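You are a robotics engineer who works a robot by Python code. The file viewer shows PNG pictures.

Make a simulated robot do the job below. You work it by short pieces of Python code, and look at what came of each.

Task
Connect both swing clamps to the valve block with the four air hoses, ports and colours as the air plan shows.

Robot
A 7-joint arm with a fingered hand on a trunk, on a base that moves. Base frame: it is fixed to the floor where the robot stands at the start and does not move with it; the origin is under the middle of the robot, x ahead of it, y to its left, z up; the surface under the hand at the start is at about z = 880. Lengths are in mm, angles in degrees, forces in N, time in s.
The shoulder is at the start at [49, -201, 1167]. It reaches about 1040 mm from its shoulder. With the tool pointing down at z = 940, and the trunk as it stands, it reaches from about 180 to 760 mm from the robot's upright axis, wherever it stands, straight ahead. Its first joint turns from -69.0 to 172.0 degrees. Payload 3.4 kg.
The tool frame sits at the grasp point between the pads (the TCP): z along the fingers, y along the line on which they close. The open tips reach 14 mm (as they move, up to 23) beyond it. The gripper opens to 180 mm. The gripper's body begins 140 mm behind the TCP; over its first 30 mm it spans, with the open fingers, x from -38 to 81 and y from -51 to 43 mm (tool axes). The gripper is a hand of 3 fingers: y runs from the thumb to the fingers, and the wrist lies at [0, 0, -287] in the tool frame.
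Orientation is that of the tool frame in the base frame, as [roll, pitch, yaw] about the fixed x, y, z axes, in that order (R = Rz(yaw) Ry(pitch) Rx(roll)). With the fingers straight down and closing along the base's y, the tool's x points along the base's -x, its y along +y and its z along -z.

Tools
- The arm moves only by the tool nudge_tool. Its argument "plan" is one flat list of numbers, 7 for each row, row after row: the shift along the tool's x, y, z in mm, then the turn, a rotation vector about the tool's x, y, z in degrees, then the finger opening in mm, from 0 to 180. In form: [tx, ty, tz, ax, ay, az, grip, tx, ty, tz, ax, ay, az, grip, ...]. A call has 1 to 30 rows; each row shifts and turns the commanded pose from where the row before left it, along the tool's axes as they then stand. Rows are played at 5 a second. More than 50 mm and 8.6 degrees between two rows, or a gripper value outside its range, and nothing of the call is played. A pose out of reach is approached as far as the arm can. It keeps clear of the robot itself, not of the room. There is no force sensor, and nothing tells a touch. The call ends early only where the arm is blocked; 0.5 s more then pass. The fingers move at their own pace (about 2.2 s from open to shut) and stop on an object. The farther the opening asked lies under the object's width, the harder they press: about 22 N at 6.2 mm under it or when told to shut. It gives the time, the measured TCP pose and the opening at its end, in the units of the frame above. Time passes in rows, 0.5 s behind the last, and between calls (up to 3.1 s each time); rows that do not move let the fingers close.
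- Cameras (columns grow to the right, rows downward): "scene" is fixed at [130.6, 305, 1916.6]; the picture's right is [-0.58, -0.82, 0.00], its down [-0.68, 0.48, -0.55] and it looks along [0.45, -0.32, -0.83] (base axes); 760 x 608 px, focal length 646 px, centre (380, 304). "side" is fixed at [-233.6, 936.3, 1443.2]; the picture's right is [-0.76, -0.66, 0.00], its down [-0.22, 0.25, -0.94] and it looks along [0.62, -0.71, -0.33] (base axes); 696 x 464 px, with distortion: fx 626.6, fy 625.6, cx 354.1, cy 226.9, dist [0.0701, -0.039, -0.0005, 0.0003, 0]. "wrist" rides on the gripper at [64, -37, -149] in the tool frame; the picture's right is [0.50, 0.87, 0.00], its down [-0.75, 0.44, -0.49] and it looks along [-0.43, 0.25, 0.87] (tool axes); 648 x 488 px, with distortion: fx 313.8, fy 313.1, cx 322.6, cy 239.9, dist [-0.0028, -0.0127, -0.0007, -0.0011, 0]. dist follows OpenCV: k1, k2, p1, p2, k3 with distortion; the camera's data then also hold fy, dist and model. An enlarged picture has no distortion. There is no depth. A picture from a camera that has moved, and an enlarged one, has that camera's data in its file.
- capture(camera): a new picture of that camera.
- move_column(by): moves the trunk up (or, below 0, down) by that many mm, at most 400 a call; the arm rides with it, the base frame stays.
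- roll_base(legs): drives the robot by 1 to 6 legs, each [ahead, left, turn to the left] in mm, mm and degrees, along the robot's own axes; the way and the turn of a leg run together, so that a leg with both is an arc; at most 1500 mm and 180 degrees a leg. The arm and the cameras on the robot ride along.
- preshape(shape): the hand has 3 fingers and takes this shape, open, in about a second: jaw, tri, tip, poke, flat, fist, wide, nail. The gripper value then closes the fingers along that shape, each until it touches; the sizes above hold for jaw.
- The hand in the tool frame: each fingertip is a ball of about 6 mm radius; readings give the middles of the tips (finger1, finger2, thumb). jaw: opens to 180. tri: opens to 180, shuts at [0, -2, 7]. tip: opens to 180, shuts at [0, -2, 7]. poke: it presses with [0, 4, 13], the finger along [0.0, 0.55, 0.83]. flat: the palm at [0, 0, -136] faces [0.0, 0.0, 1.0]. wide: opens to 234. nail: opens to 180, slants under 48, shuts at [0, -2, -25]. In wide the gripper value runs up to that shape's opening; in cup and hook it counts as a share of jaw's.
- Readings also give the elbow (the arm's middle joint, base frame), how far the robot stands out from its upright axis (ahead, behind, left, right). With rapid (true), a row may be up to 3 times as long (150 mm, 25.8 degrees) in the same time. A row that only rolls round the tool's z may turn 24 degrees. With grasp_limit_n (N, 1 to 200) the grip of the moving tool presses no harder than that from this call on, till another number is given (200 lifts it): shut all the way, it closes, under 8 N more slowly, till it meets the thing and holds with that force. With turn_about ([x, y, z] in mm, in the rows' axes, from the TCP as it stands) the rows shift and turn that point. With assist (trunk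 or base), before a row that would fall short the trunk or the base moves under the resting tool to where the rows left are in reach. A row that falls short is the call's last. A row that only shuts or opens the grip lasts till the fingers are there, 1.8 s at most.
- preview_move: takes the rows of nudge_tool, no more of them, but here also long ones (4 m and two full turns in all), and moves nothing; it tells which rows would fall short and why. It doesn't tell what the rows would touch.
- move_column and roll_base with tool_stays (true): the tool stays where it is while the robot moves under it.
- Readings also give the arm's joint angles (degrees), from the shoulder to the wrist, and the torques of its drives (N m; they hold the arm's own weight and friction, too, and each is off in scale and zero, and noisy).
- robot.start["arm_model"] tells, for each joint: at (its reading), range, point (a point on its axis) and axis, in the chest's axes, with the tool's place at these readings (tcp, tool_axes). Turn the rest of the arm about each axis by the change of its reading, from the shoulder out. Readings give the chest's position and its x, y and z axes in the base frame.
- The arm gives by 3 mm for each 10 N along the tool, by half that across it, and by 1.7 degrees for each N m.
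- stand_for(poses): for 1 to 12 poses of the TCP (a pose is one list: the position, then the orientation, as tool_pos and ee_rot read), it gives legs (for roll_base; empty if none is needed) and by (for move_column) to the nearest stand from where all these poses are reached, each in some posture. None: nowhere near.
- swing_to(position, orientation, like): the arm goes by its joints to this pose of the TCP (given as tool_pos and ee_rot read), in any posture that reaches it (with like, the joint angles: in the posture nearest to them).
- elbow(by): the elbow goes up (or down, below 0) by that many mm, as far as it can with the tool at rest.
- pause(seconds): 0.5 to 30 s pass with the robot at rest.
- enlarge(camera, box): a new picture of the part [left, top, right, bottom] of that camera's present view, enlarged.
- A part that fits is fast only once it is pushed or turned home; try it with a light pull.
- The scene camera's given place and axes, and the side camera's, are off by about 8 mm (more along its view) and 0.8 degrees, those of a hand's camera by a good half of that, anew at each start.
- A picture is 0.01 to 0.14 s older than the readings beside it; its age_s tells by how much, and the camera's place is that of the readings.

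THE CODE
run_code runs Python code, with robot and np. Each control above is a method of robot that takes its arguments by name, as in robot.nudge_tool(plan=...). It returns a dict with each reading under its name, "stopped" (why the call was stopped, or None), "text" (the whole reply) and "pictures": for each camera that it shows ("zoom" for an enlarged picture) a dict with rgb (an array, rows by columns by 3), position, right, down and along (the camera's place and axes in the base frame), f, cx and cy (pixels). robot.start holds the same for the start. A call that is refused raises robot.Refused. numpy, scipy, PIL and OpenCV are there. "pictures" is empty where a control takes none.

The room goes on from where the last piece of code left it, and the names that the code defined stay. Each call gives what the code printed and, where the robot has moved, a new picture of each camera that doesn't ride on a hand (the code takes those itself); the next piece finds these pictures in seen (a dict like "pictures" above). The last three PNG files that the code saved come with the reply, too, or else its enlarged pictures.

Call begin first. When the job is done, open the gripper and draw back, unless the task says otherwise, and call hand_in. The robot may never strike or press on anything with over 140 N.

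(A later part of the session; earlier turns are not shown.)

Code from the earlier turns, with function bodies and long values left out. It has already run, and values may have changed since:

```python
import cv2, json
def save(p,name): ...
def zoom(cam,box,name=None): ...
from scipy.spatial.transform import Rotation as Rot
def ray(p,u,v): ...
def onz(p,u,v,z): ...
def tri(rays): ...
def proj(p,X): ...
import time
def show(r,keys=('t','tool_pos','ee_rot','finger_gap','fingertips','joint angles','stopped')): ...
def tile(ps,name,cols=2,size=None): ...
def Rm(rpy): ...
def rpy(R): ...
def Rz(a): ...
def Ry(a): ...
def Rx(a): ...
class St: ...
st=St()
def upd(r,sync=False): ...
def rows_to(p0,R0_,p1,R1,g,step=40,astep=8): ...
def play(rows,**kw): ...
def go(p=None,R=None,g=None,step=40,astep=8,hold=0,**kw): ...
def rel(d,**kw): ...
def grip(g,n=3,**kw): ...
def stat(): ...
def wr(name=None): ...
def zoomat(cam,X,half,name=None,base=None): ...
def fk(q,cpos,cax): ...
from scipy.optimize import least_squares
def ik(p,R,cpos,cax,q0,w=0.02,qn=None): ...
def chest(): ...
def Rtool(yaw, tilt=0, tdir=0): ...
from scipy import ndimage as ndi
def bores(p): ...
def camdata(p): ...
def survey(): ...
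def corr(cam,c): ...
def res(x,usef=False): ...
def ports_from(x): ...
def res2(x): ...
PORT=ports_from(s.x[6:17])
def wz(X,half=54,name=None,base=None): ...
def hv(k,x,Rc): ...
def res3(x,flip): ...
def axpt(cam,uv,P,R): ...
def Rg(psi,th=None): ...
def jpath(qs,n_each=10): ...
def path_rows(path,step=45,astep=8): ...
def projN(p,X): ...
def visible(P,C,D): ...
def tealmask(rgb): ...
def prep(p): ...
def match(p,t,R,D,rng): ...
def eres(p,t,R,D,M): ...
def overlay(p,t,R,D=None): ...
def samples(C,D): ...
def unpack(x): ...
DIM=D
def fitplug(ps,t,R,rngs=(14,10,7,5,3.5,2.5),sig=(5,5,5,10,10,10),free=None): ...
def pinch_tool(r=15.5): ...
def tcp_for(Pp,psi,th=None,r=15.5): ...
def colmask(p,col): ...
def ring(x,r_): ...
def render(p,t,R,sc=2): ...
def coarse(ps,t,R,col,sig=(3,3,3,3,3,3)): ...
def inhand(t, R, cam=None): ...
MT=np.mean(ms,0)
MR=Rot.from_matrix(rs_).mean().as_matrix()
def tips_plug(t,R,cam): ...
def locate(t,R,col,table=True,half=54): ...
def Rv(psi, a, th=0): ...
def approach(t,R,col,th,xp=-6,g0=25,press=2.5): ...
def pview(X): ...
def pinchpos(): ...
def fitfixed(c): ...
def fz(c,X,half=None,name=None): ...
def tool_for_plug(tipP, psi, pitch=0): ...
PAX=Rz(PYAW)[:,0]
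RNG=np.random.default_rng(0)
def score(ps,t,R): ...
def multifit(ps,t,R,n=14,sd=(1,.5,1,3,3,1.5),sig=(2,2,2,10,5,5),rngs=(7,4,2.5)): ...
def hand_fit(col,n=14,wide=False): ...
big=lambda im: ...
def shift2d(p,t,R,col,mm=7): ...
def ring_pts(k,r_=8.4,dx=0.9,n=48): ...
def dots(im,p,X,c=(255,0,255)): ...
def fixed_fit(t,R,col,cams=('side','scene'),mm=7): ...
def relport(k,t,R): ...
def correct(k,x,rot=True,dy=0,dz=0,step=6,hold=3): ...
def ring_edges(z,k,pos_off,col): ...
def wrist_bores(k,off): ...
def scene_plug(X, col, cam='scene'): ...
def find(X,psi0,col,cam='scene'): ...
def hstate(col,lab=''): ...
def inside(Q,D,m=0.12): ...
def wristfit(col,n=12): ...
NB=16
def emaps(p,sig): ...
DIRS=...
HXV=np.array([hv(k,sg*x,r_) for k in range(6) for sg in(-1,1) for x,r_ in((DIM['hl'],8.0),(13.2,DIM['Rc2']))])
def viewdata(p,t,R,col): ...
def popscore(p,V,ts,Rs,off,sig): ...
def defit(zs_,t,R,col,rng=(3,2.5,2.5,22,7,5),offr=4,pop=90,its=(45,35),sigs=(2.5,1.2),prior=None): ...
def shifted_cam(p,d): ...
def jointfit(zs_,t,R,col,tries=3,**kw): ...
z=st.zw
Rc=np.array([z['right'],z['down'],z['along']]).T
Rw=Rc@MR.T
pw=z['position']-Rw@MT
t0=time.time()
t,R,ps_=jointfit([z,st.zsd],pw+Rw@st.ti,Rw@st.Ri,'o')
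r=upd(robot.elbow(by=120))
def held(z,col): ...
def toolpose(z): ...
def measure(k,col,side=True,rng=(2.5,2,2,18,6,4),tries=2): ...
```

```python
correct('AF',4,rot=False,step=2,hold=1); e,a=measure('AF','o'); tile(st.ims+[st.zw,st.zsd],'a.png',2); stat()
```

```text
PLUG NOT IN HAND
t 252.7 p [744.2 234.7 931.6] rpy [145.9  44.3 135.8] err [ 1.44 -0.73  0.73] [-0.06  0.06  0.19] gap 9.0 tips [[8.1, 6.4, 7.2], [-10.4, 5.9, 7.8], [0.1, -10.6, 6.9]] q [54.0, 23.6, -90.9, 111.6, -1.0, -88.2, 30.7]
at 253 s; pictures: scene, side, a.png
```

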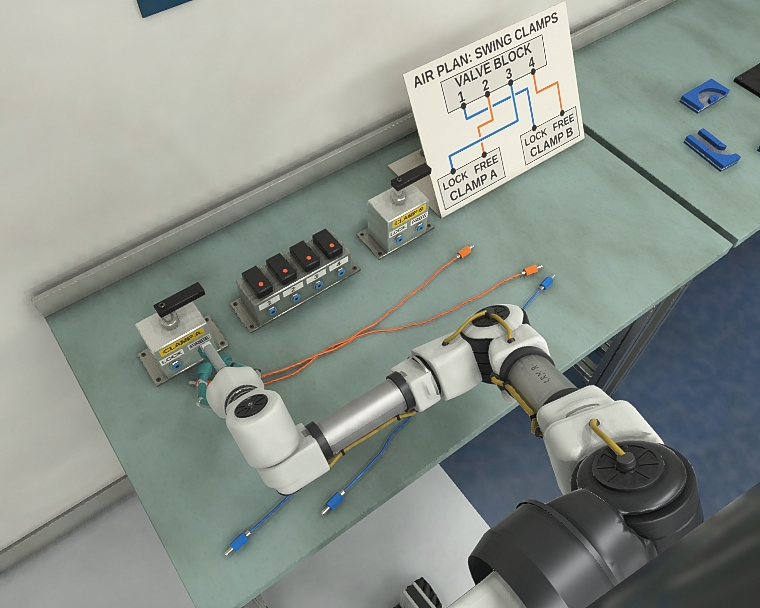

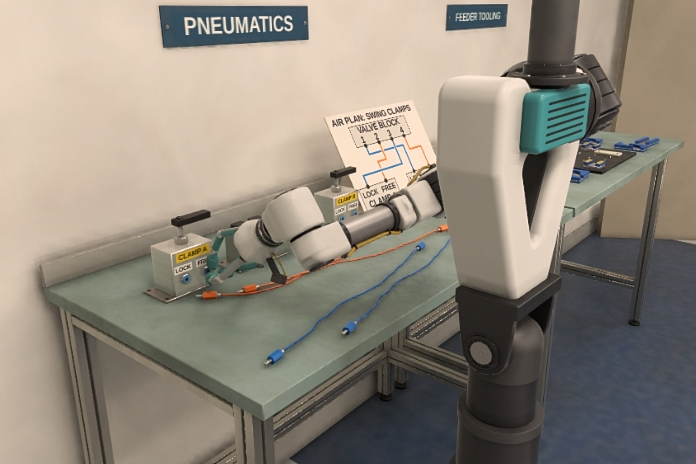

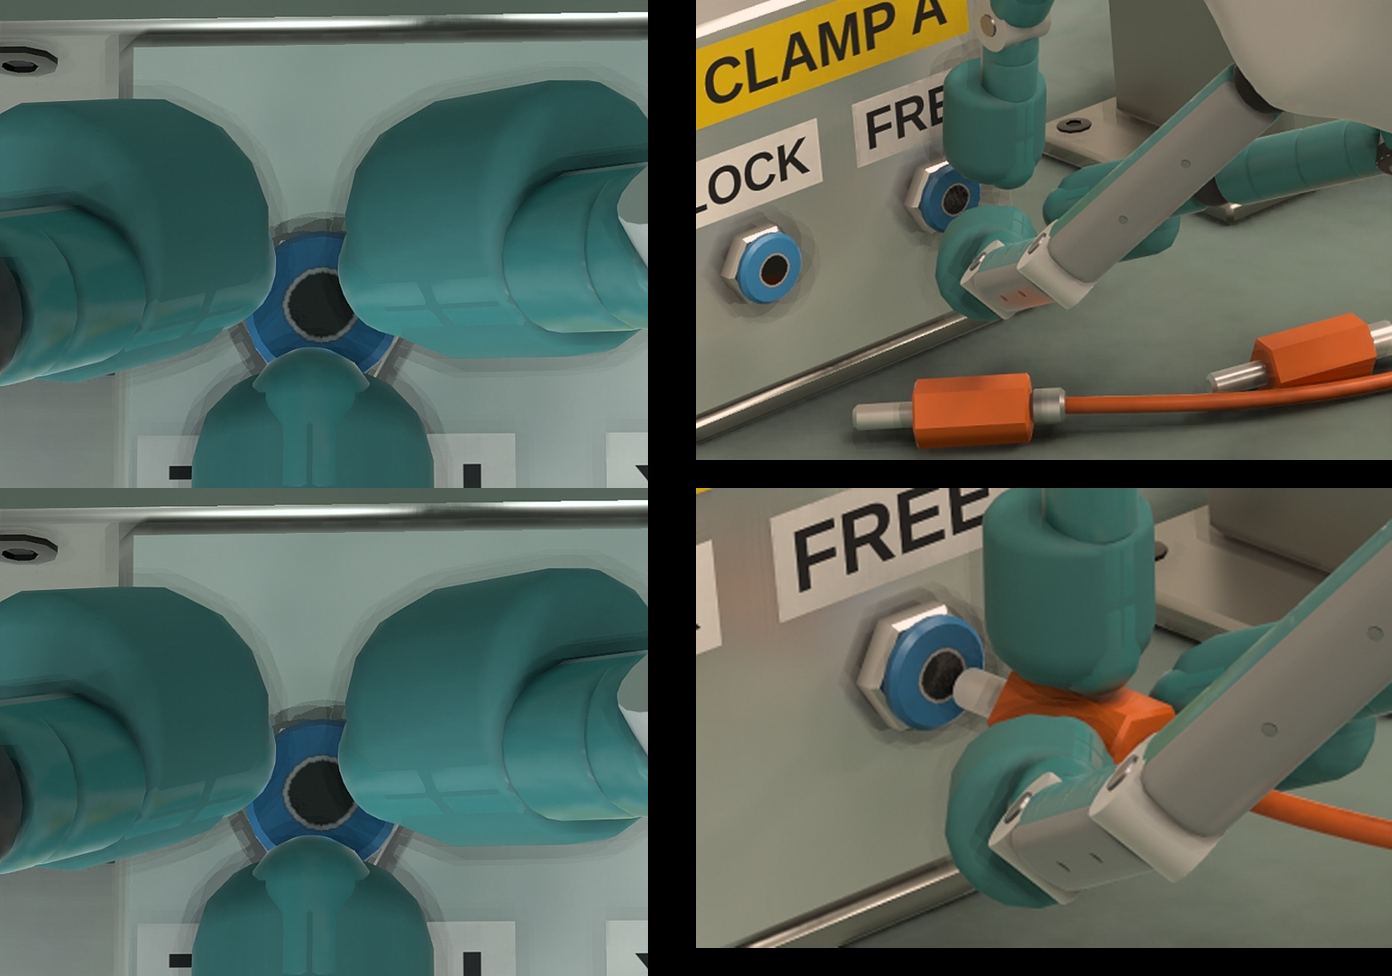

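```python
def elb(zmin=1060):
    if st.r['elbow'][2]<zmin:
        upd(robot.elbow(by=float(min(200,zmin+60-st.r['elbow'][2])))); print('elbow',st.r['elbow'])
go(st.cp+[-50,0,50],g=24); go([670,200,990],Rg(55,50),hold=1); elb()
t,R=find([735,262],55,'o')
def tablefit(t,R,col,wide=False):
    z=wz(t); t1,R1,_=jointfit([z],t,R,col,tries=2,rng=(4,5,2.5,.5,.7,4) if wide else (2,2.5,2,.5,.7,3)); st.zw=z; st.ti,st.Ri=inhand(t1,R1,z)
    return t1,R1,z
def approach(t,R,col,th,xp=-6,g0=24):
    st.th=th;psi=rpy(R)[2];ax=Rz(psi)[:,0];tp=t.copy();tp[2]=886.9
    Pt,Rt=tcp_for(tp+xp*ax,psi,th)
    go(Pt+[0,0,30],Rt,g=g0); elb(); go(Pt+[0,0,14],hold=3)
    for it in range(2):
        t,R,z=tablefit(t,R,col,it==0); T=tips_plug(t,R,z); mid=(T[0]+T[2])/2; print('mid',mid,jointfit.F,jointfit.sc)
        d=Rz(rpy(R)[2])@np.array([xp-1.0-mid[0],.3-mid[1],0])
        rel(d+[0,0,(7 if it==0 else 2.0)-mid[2]],hold=3)
    return t,R,Pt
t,R,Pt=approach(t,R,'o',52,xp=-5,g0=24)
ims=[]
for i in range(6):
    t,R,z=tablefit(t,R,'o'); print(i,(st.cp-Pt)[2].round(1),(st.p-st.cp).round(1),tips_plug(t,R,z).round(1).tolist(),jointfit.sc,st.r['joint torques'])
    ims.append(overlay(z,t,R)[60:440,130:520])
    if i<5: rel([0,0,-1.5],hold=2)
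tile(ims,'a.png',3)
```

```text
found [738.02 262.45 887.01] 48.5 89
mid [-5.72 -1.84 12.81] [296, 292] [80]
mid [-5.9  -0.5   7.53] [290, 287] [80]
0 2.7 [ 3.  -1.1  1. ] [[-6.6, 16.3, 1.9], [12.1, 0.8, 23.1], [-6.2, -15.3, 1.3]] [74] [14.94, 3.04, 10.26, 5.46, -1.02, 0.27, 0.07]
1 1.2 [ 2.5 -0.5  0.5] [[-6.6, 15.9, 0.7], [12.1, 0.4, 21.9], [-6.1, -15.7, 0.1]] [77] [14.61, 3.45, 10.31, 5.46, -1.04, 0.29, 0.07]
2 -0.3 [ 2.2 -0.6  1.2] [[-6.8, 15.4, 0.2], [11.9, -0.1, 21.4], [-5.6, -15.2, 1.2]] [78] [13.25, 3.84, 9.2, 5.62, -0.67, 0.12, 0.14]
3 -1.8 [ 1.9 -0.7  2.3] [[-7.0, 15.5, -0.3], [11.6, 0.1, 20.9], [-5.7, -14.6, 1.6]] [81] [12.56, 2.36, 7.73, 4.52, -0.19, 0.08, 0.15]
4 -3.3 [ 4.9 -0.6  4.5] [[-6.0, 16.8, 1.6], [11.6, -0.1, 20.7], [-5.7, -14.8, 1.3]] [84] [11.23, 2.66, 6.27, 3.66, 0.3, -0.15, 0.16]
5 -4.8 [ 4.6 -0.2  6.1] [[-5.6, 17.3, 1.6], [12.0, 0.4, 20.8], [-6.0, -15.1, 1.2]] [73] [10.25, 3.51, 5.07, 3.42, 0.56, -0.37, 0.22]
at 264 s; pictures: scene, side, a.png
```

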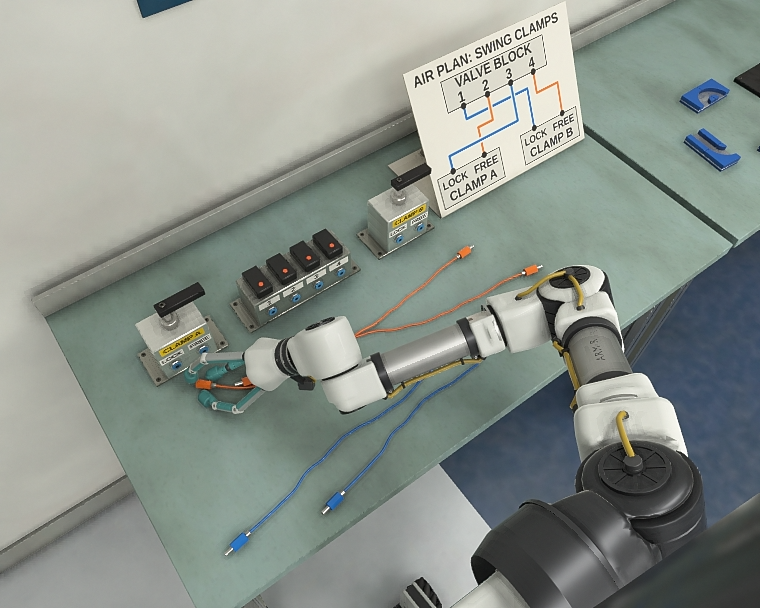

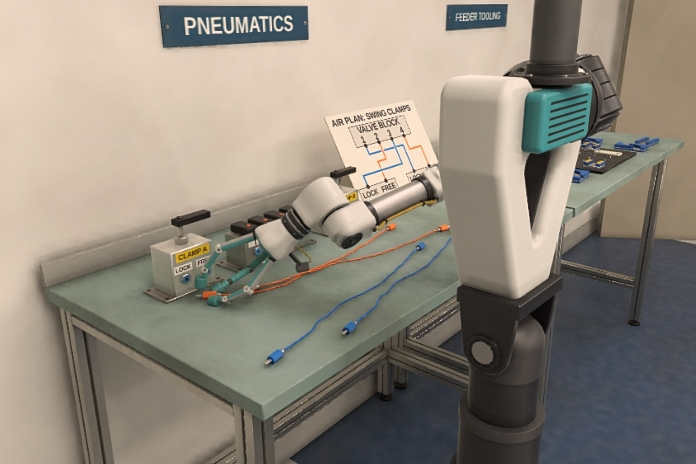

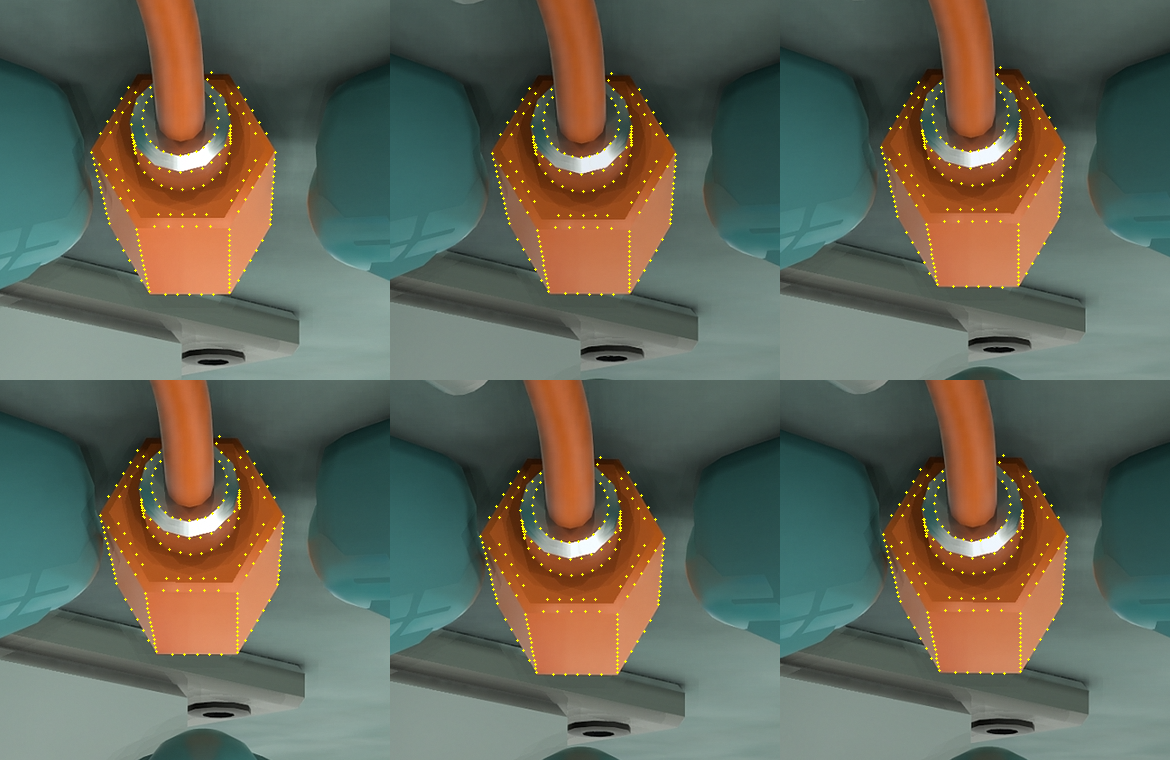

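```python
rel([0,0,4.0],hold=1)
st.g=20; play(rows_to(st.cp,st.cR,st.cp+[0,0,-1.0],st.cR,20)+[[0]*6+[20]]*2,grasp_limit_n=2)
grip(14,2,grasp_limit_n=5); rel([0,0,7],step=3.5,hold=1); print(st.r['finger_gap'],st.r['fingertips'])
Pn,Rn=tcp_for([655,268,894],93,52)
go(Pn+[0,0,st.cp[2]-Pn[2]],Rn,step=8,astep=4,hold=1); print(st.r['finger_gap'],st.r['fingertips'],st.r['elbow'])
z=wz(pinchpos()); ims=[z]
rel([0,0,-4],step=2); grip(28,3); rel([0,0,30],hold=1)
ims+=[wr(),fz('scene',[670,240,887]),fz('side',[670,240,887])]; tile(ims,'a.png',2)
```

```text
16.7 [[13.1, 8.5, 6.8], [-9.1, 4.7, 5.1], [-0.5, -14.0, 7.2]]
16.1 [[12.5, 6.8, 6.7], [-8.6, 6.1, 4.6], [0.2, -13.1, 7.2]] [490.1, -166.1, 1324.9]
at 274 s; pictures: scene, side, a.png
```

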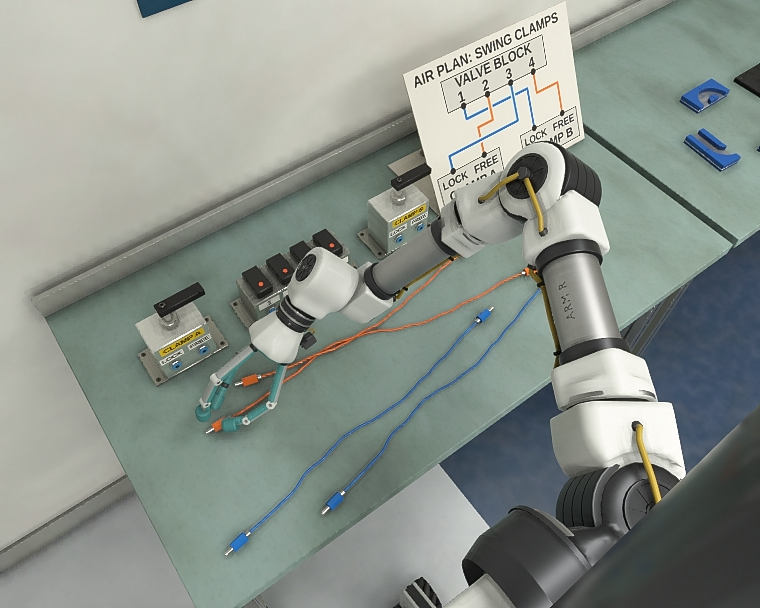

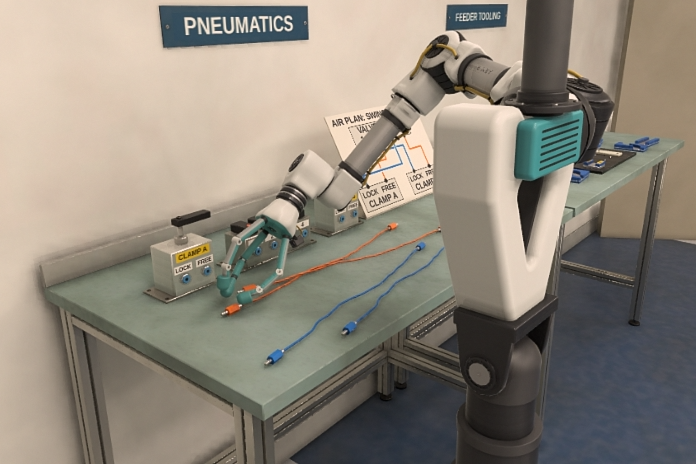

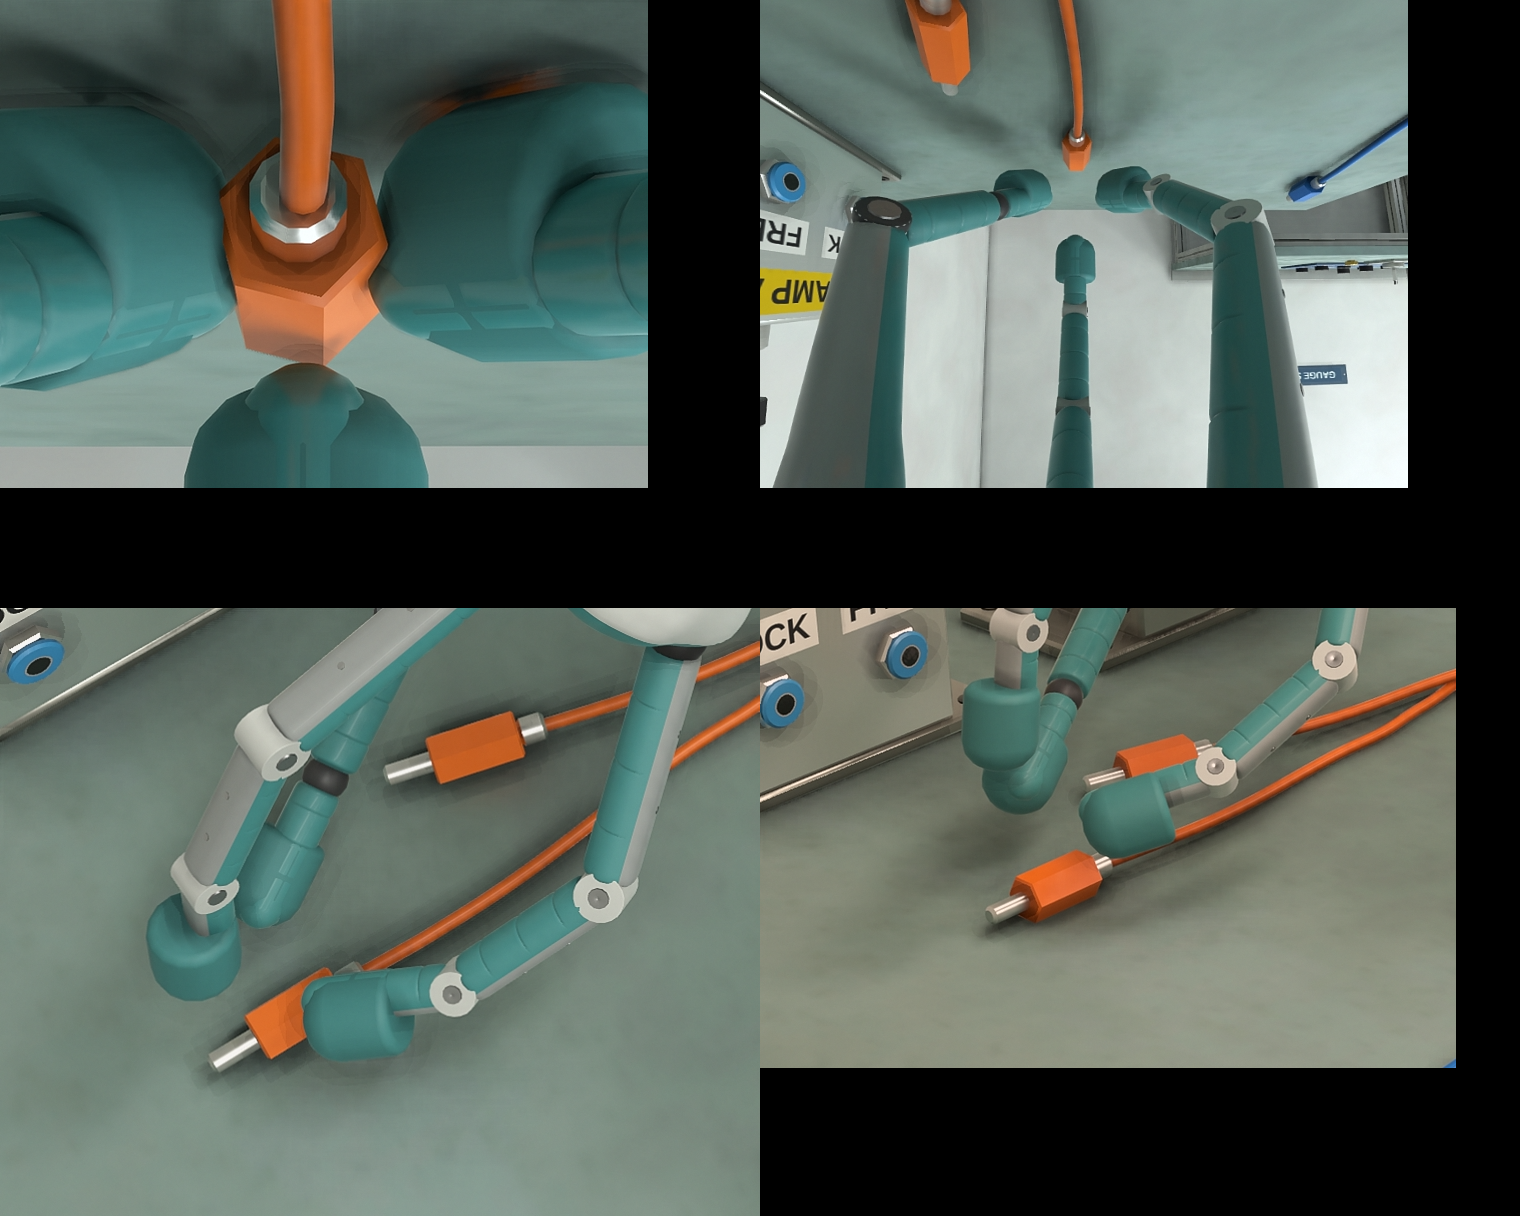

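```python
def ftips(): return np.array([st.p+st.R@np.array(f) for f in st.r['fingertips']])
def lever_pose(t,psi,th,r=18.4,xf=22.5,zf=9):
    R=Rg(psi,th); f2=np.array([-0.866*r,0.5*r,7.]); return t+Rz(psi)@np.array([xf,0,zf])-R@f2,R
t=np.array([653,275,887.]);R=Rz(93)
P,Rn=lever_pose(t,93,11,zf=30); go(P+[0,0,10],Rn,g=24); go(P,Rn,hold=3); stat(); print(st.r['elbow'])
z=wz(t); t,R,_=jointfit([z],t,R,'o',rng=(6,6,2,.5,.7,8)); print(t,rpy(R),jointfit.F,jointfit.sc,tips_plug(t,R,z))
ims=[overlay(z,t,R)]
for zf in (15,11):
    T=tips_plug(t,R,z); mid=(T[0]+T[2])/2; dyaw=-np.degrees(np.arctan2(T[1][1]-mid[1],T[1][0]-mid[0])); dyaw=rpy(R)[2]-rpy(st.R@Rg(0,11).T)[2]
    d=Rz(rpy(R)[2])@np.array([22.5-T[1][0],.3-(T[1][1]+mid[1])/2,zf-T[1][2]])
    go(st.cp+d,Rz(dyaw)@st.cR,step=5,hold=3); t,R,z=tablefit(t,R,'o'); print(dyaw,t,rpy(R),jointfit.sc,tips_plug(t,R,z).round(1).tolist())
ims+=[overlay(z,t,R),fz('side',t,30),fz('scene',t,30)]; tile(ims,'a.png',2)
```

```text
t 276.7 p [656.2 277.2 922.1] rpy [ 174.4    9.2 -117.3] err [ 3.36 -0.9   1.74] [-0.25  0.19  0.17] gap 22.4 tips [[16.0, 9.4, 7.3], [-16.2, 9.2, 6.6], [0.4, -18.1, 8.8]] q [117.8, 6.0, -145.7, 87.0, -36.9, 39.3, 68.2]
[504.9, -14.6, 1422.4]
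[654.85 273.27 886.73] [-0.02  0.56 91.45] [491, 491, 490] [90] [[ -3.9   15.18  25.6 ]
 [ 23.66  -0.32  31.73]
 [ -2.93 -16.42  24.03]]
-1.7178256787159114 [655.19 272.12 887.3 ] [-0.04  0.82 91.56] [101] [[-5.8, 16.7, 8.3], [21.3, 0.5, 14.6], [-5.6, -14.9, 6.7]]
-0.14135030122059788 [655.53 272.9  888.52] [ 0.03  1.25 91.25] [91] [[-4.7, 16.0, 5.1], [22.3, -0.3, 11.6], [-4.6, -15.6, 3.6]]
at 280 s; pictures: scene, side, a.png
```

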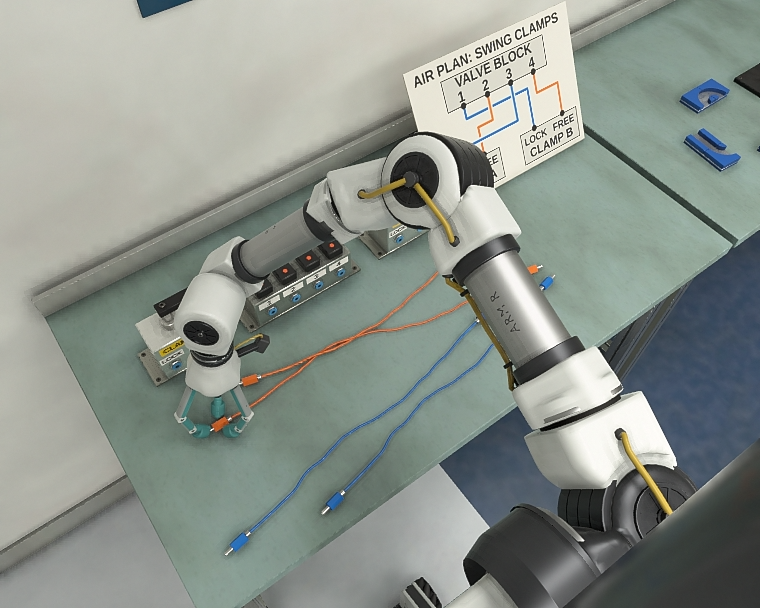

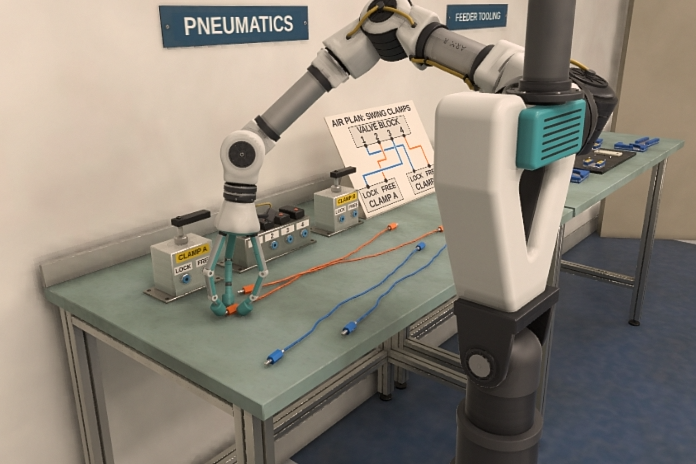

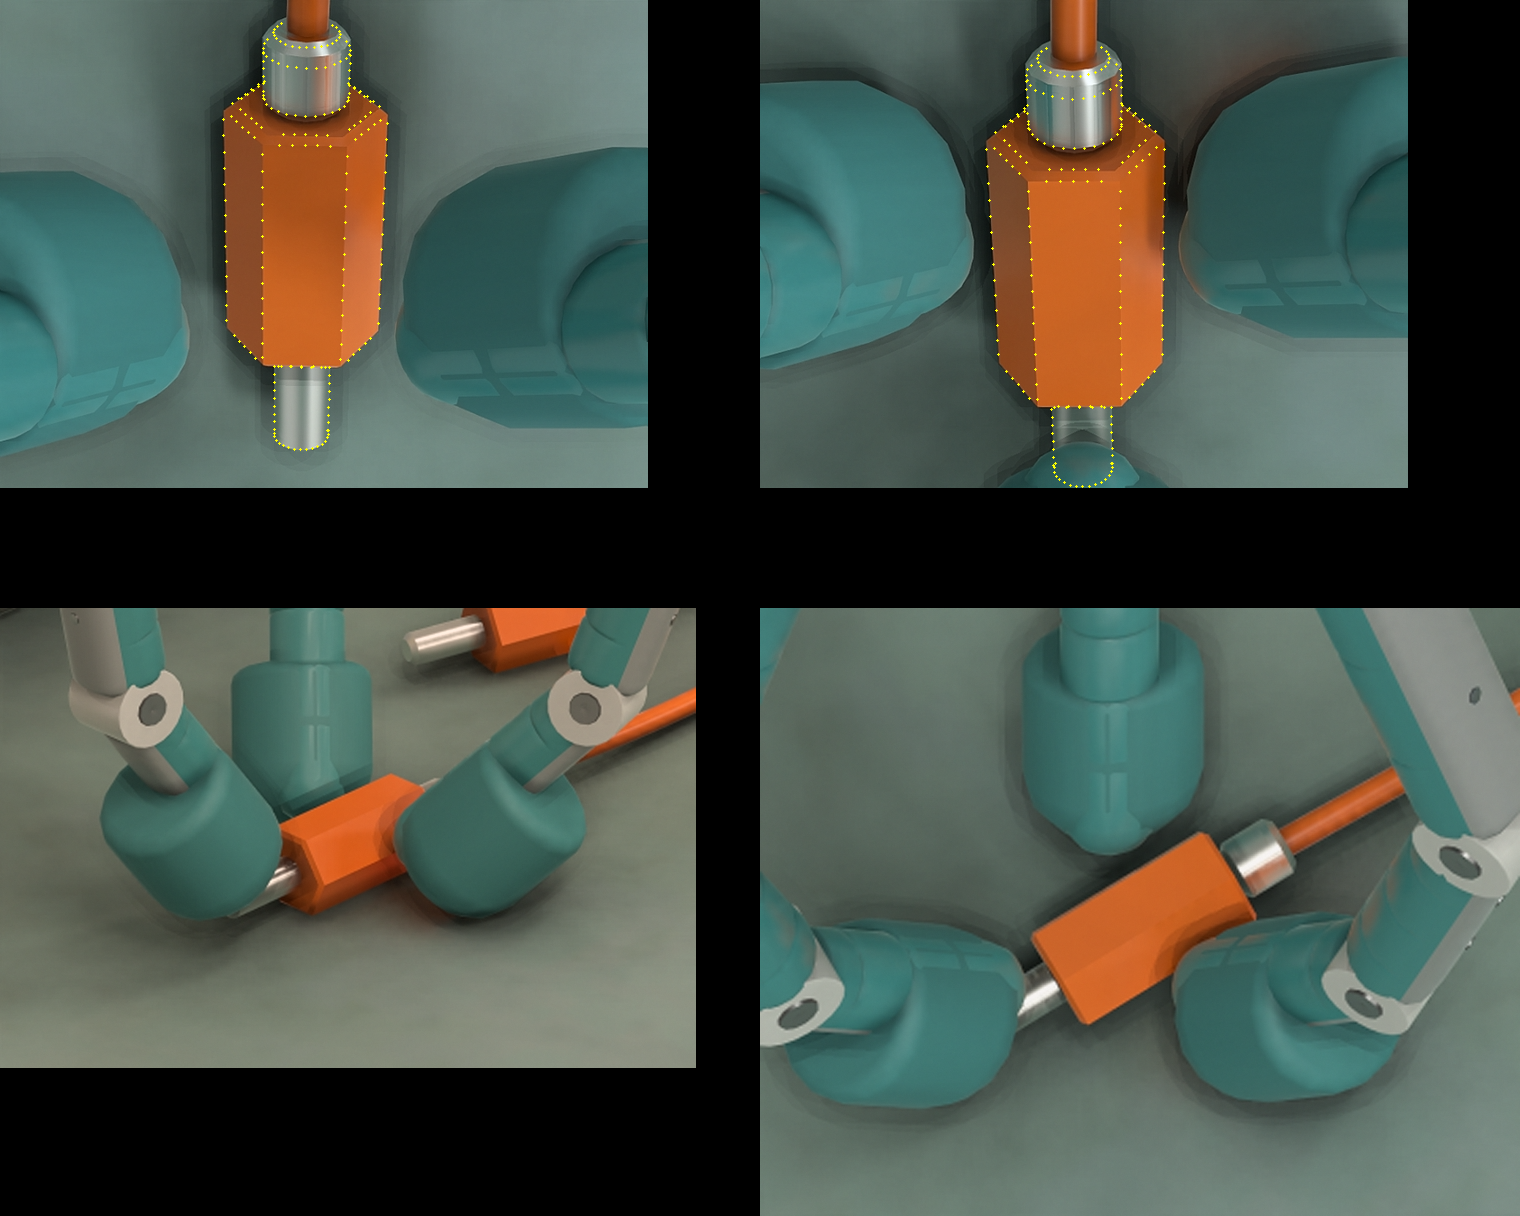

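```python
def rot_about(Pw,dR,d=np.zeros(3),**kw):
    Pw=Pw+(st.cp-st.p); return go(Pw+dR@(st.cp-Pw)+d,dR@st.cR,**kw)
psi=rpy(R)[2]; ax=Rz(psi)[:,0]
def pitchR(psi,a): return Rz(psi)@Ry(a)@Rz(-psi)   # a>0: nose down / hand more upright
rot_about(ftips()[1],pitchR(psi,2.5),np.array([0,0,-2.4]),hold=1,grasp_limit_n=3)
def pfit(t,R,col,rng=(3,1.5,2.5,5,8,4)):
    z=wz(t); t,R,_=jointfit([z],t,R,col,tries=2,rng=rng); st.zw=z; st.ti,st.Ri=inhand(t,R,z)
    print('rpy',rpy(R).round(1),'z',t[2].round(1),jointfit.F,jointfit.sc,'tips',tips_plug(t,R,z).round(1).tolist(),'gap',st.r['finger_gap'],'err',(st.p-st.cp).round(1)); return t,R,z
ims=[];sd=[]
for i in range(3):
    if i: rel(2.0*ax+[0,0,-1.8],step=1.5,hold=1)
    t,R,z=pfit(t,R@Ry(3*(i>0)),'o'); ims.append(overlay(z,t,R)); sd.append(fz('side',t,30))
tile(ims+sd,'a.png',3,(560,420))
```

```text
rpy [ 0.   9.5 93.3] z 888.9 [388, 388] [56] tips [[-3.9, 16.3, -0.3], [21.7, -0.9, 8.9], [-4.8, -15.3, -1.9]] gap 22.8 err [ 3.4 -2.7  0.1]
rpy [-0.  17.3 93. ] z 890.1 [401, 396] [94] tips [[-2.6, 16.8, -1.6], [22.2, -0.4, 9.4], [-3.1, -14.8, -3.2]] gap 22.3 err [ 1.3 -2.6  0.6]
rpy [ 0.2 17.3 91.8] z 890.8 [397, 396] [89] tips [[-0.5, 16.9, -2.8], [24.0, 0.3, 9.7], [-0.4, -14.7, -2.4]] gap 23.5 err [ 1.6 -2.4  0.2]
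at 283 s; pictures: scene, side, a.png
```

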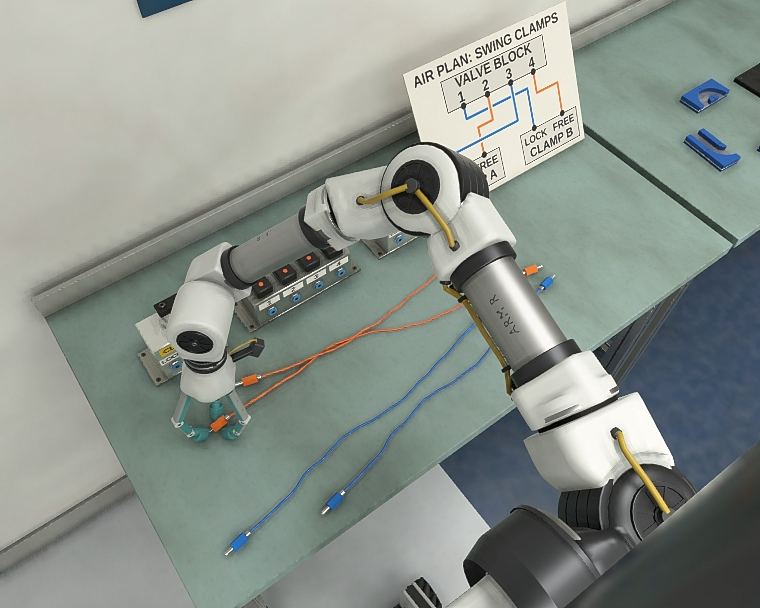

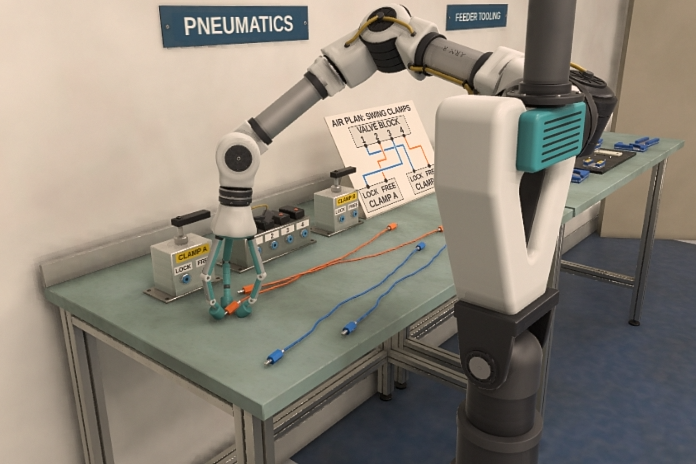

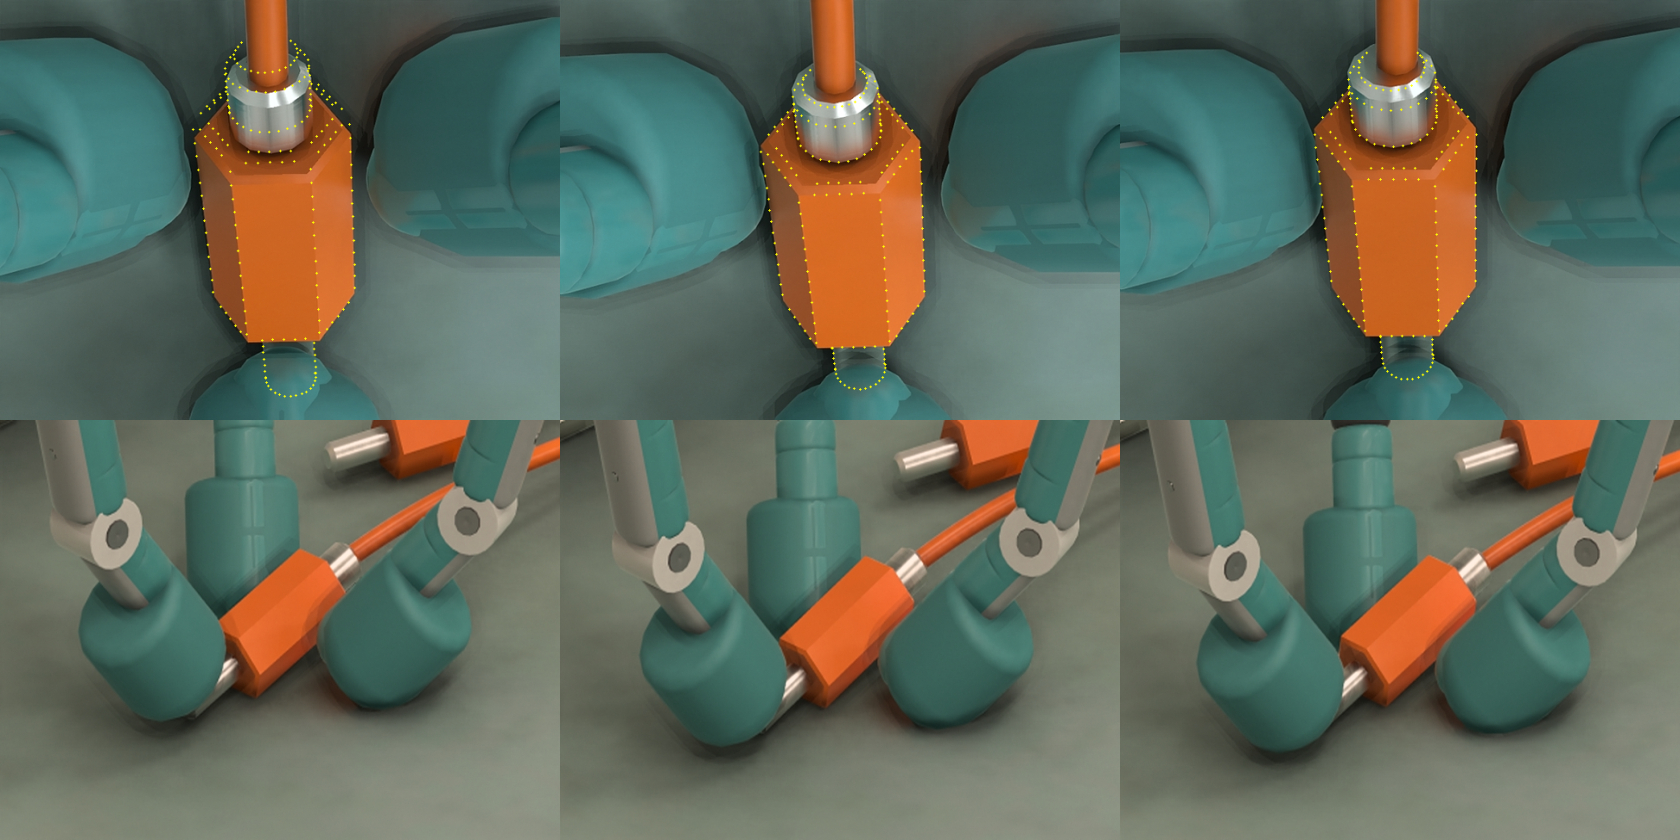

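```python
ims=[];sd=[]
def snap(col='o',rng=(3,1.5,2.5,8,8,4),dp=0):
    global t,R
    t,R,z=pfit(t,R@Ry(dp),col,rng); ims.append(overlay(z,t,R)); sd.append(fz('side',t,30)); print('   r',[round(float(np.hypot(f[0],f[1])),1) for f in st.r['fingertips']])
rel(-2.0*ax,step=1.5,hold=1); snap()
grip(19,2); snap()
grip(16,2); snap()
tile(ims+sd,'a.png',3,(560,420))
```

```text
rpy [ 0.2 17.2 89.3] z 891.1 [402, 396] [88] tips [[-1.7, 15.8, -3.1], [23.0, 0.1, 8.0], [-0.5, -15.8, -2.6]] gap 25.0 err [ 3.6 -1.9  1.1]
   r [18.4, 17.6, 17.8]
rpy [ 8.  18.6 88.1] z 891.7 [371, 370] [60] tips [[4.9, 11.9, -3.2], [23.4, 2.6, 9.0], [5.1, -13.2, 1.4]] gap 20.1 err [ 2.  -1.5  0.9]
   r [14.1, 14.0, 15.1]
rpy [ 7.4 21.4 87.7] z 892.1 [363, 363] [76] tips [[5.7, 11.8, -3.8], [23.7, 2.6, 9.1], [6.0, -13.4, 0.5]] gap 20.2 err [ 1.9 -1.5  0.9]
   r [14.1, 14.0, 15.1]
at 286 s; pictures: scene, side, a.png
```

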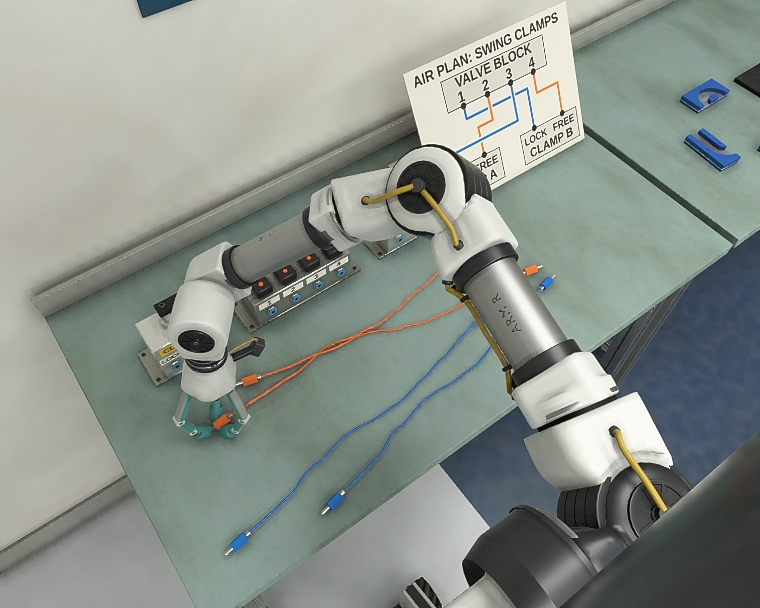

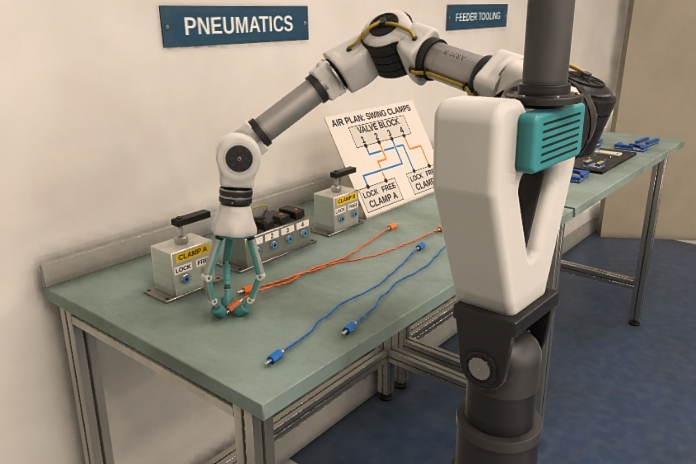

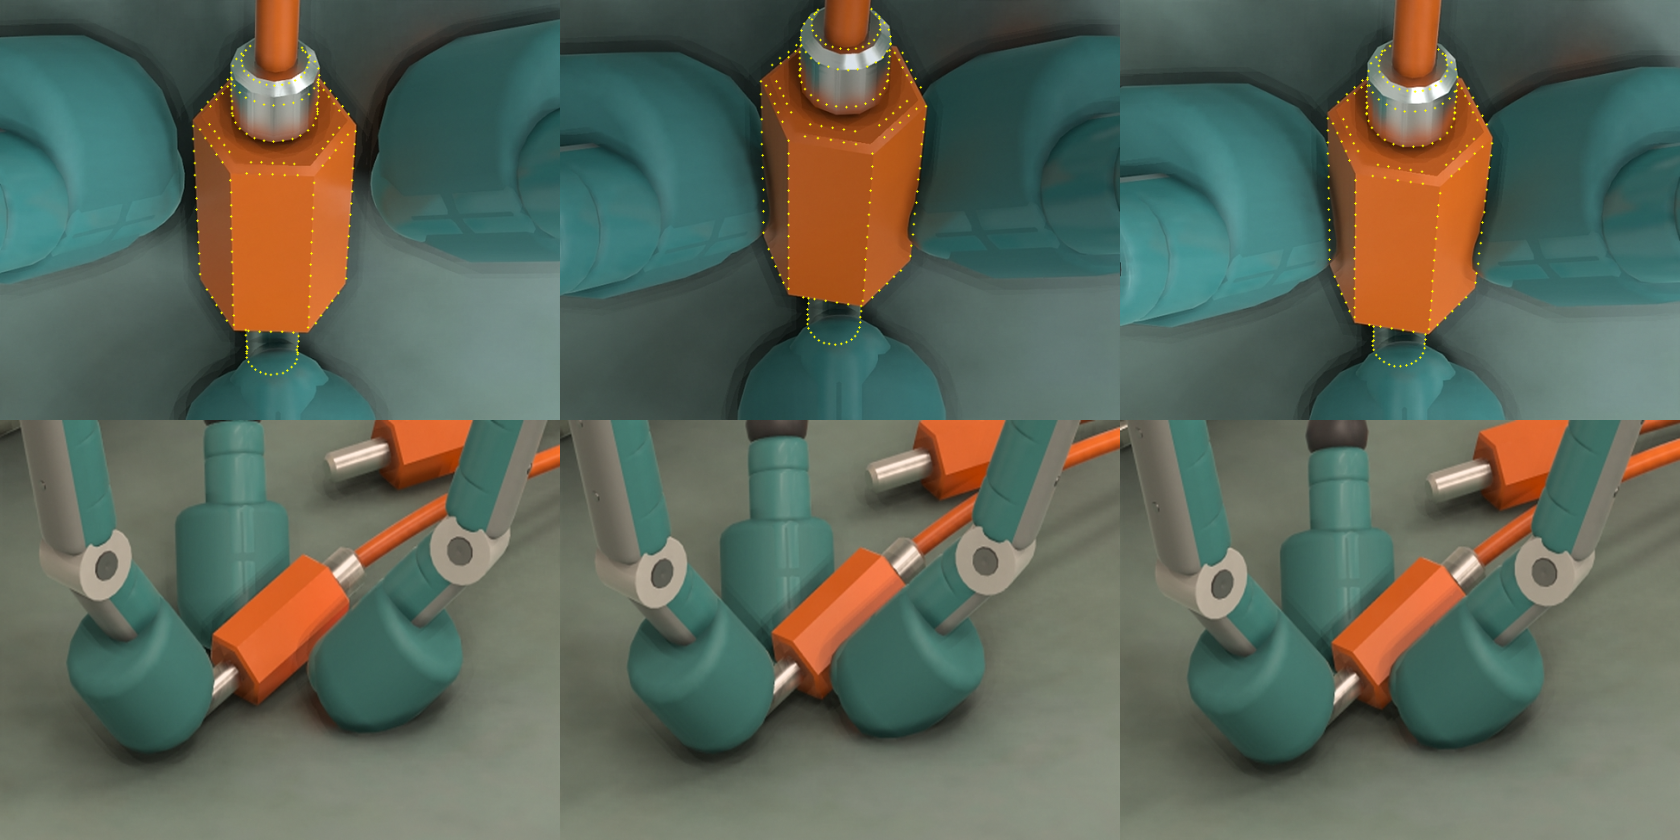

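```python
grip(27,3); rel([0,0,25],step=8); rel([-30,-20,140],hold=1); stat(); print(st.r['elbow'])
q0=np.array(st.r['joint angles']); q2=q0.copy(); q2[5]=-25
path=jpath([q2],8)
for p_,R_ in path: print(p_.round(0),R_[:,2])
```

```text
t 290.3 p [ 623.3  259.4 1059.8] rpy [ 175.9    7.5 -119.1] err [ 0.89 -0.87 -0.1 ] [ 0.04 -0.22  0.01] gap 26.9 tips [[17.7, 10.1, 6.1], [-16.1, 9.6, 7.7], [-0.4, -20.3, 6.9]] q [120.5, 18.6, -123.6, 92.5, -56.4, 60.9, 86.6]
[479.0, -90.2, 1458.2]
[ 651.  304. 1072.] [ 0.1   0.3  -0.95]
[ 678.  345. 1093.] [ 0.19  0.44 -0.88]
[ 704.  382. 1123.] [ 0.28  0.57 -0.77]
[ 726.  413. 1161.] [ 0.36  0.68 -0.64]
[ 745.  437. 1205.] [ 0.42  0.76 -0.49]
[ 759.  454. 1254.] [ 0.47  0.82 -0.32]
[ 769.  462. 1306.] [ 0.51  0.85 -0.13]
[ 773.  462. 1360.] [0.52 0.85 0.05]
at 290 s; pictures: scene, side
```

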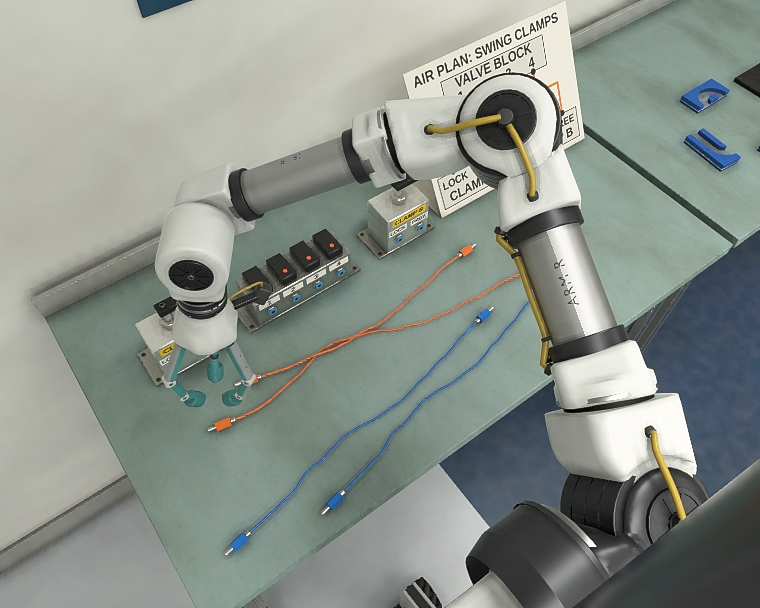

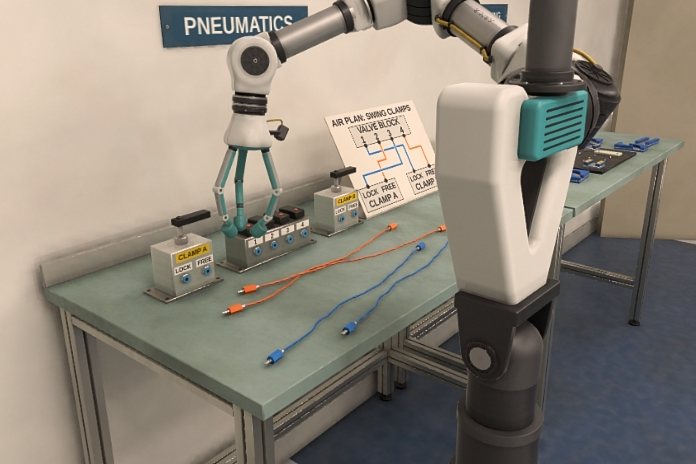

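```python
play(path_rows(path)); stat()
q,e=ik(np.array([640,250,1050.]),Rg(80,30),*chest(),np.array([75,40,-85,100,90,-50,-80.]),qn=[70,45,-75,90,80,-50,-60]); print(q,e)
q0=np.array(st.r['joint angles']); qm=q0.copy(); qm[4]=60; qm[6]=q0[6]-(60-q0[4]); qm[5]=-30
path=jpath([qm,q],10)
A=np.array([p_ for p_,_ in path]); print(A[::2].round(0))
if A[:,0].max()<900 and A[:,2].min()>1040 and st.r['joint angles'][5]<0:
    play(path_rows(path)); stat(); print(st.r['elbow'])
```

```text
t 294.7 p [ 772.1  462.7 1357.3] rpy [10.9 87.1 69.6] err [-1.22  0.87 -2.32] [-0.36 -0.19  0.26] gap 26.8 tips [[17.7, 10.1, 6.1], [-16.1, 9.6, 7.7], [-0.4, -20.3, 6.9]] q [121.2, 17.4, -125.9, 92.0, -59.1, -26.5, 90.3]
[ 77.58  40.24 -74.64 121.85  84.96 -70.86 -60.22] 0.0008144610520022531
[[ 800.  451. 1371.]
 [ 853.  419. 1377.]
 [ 899.  380. 1359.]
 [ 929.  339. 1319.]
 [ 937.  304. 1264.]
 [ 906.  297. 1197.]
 [ 850.  303. 1138.]
 [ 790.  300. 1097.]
 [ 729.  287. 1072.]
 [ 671.  262. 1057.]]
at 295 s; pictures: scene, side
```

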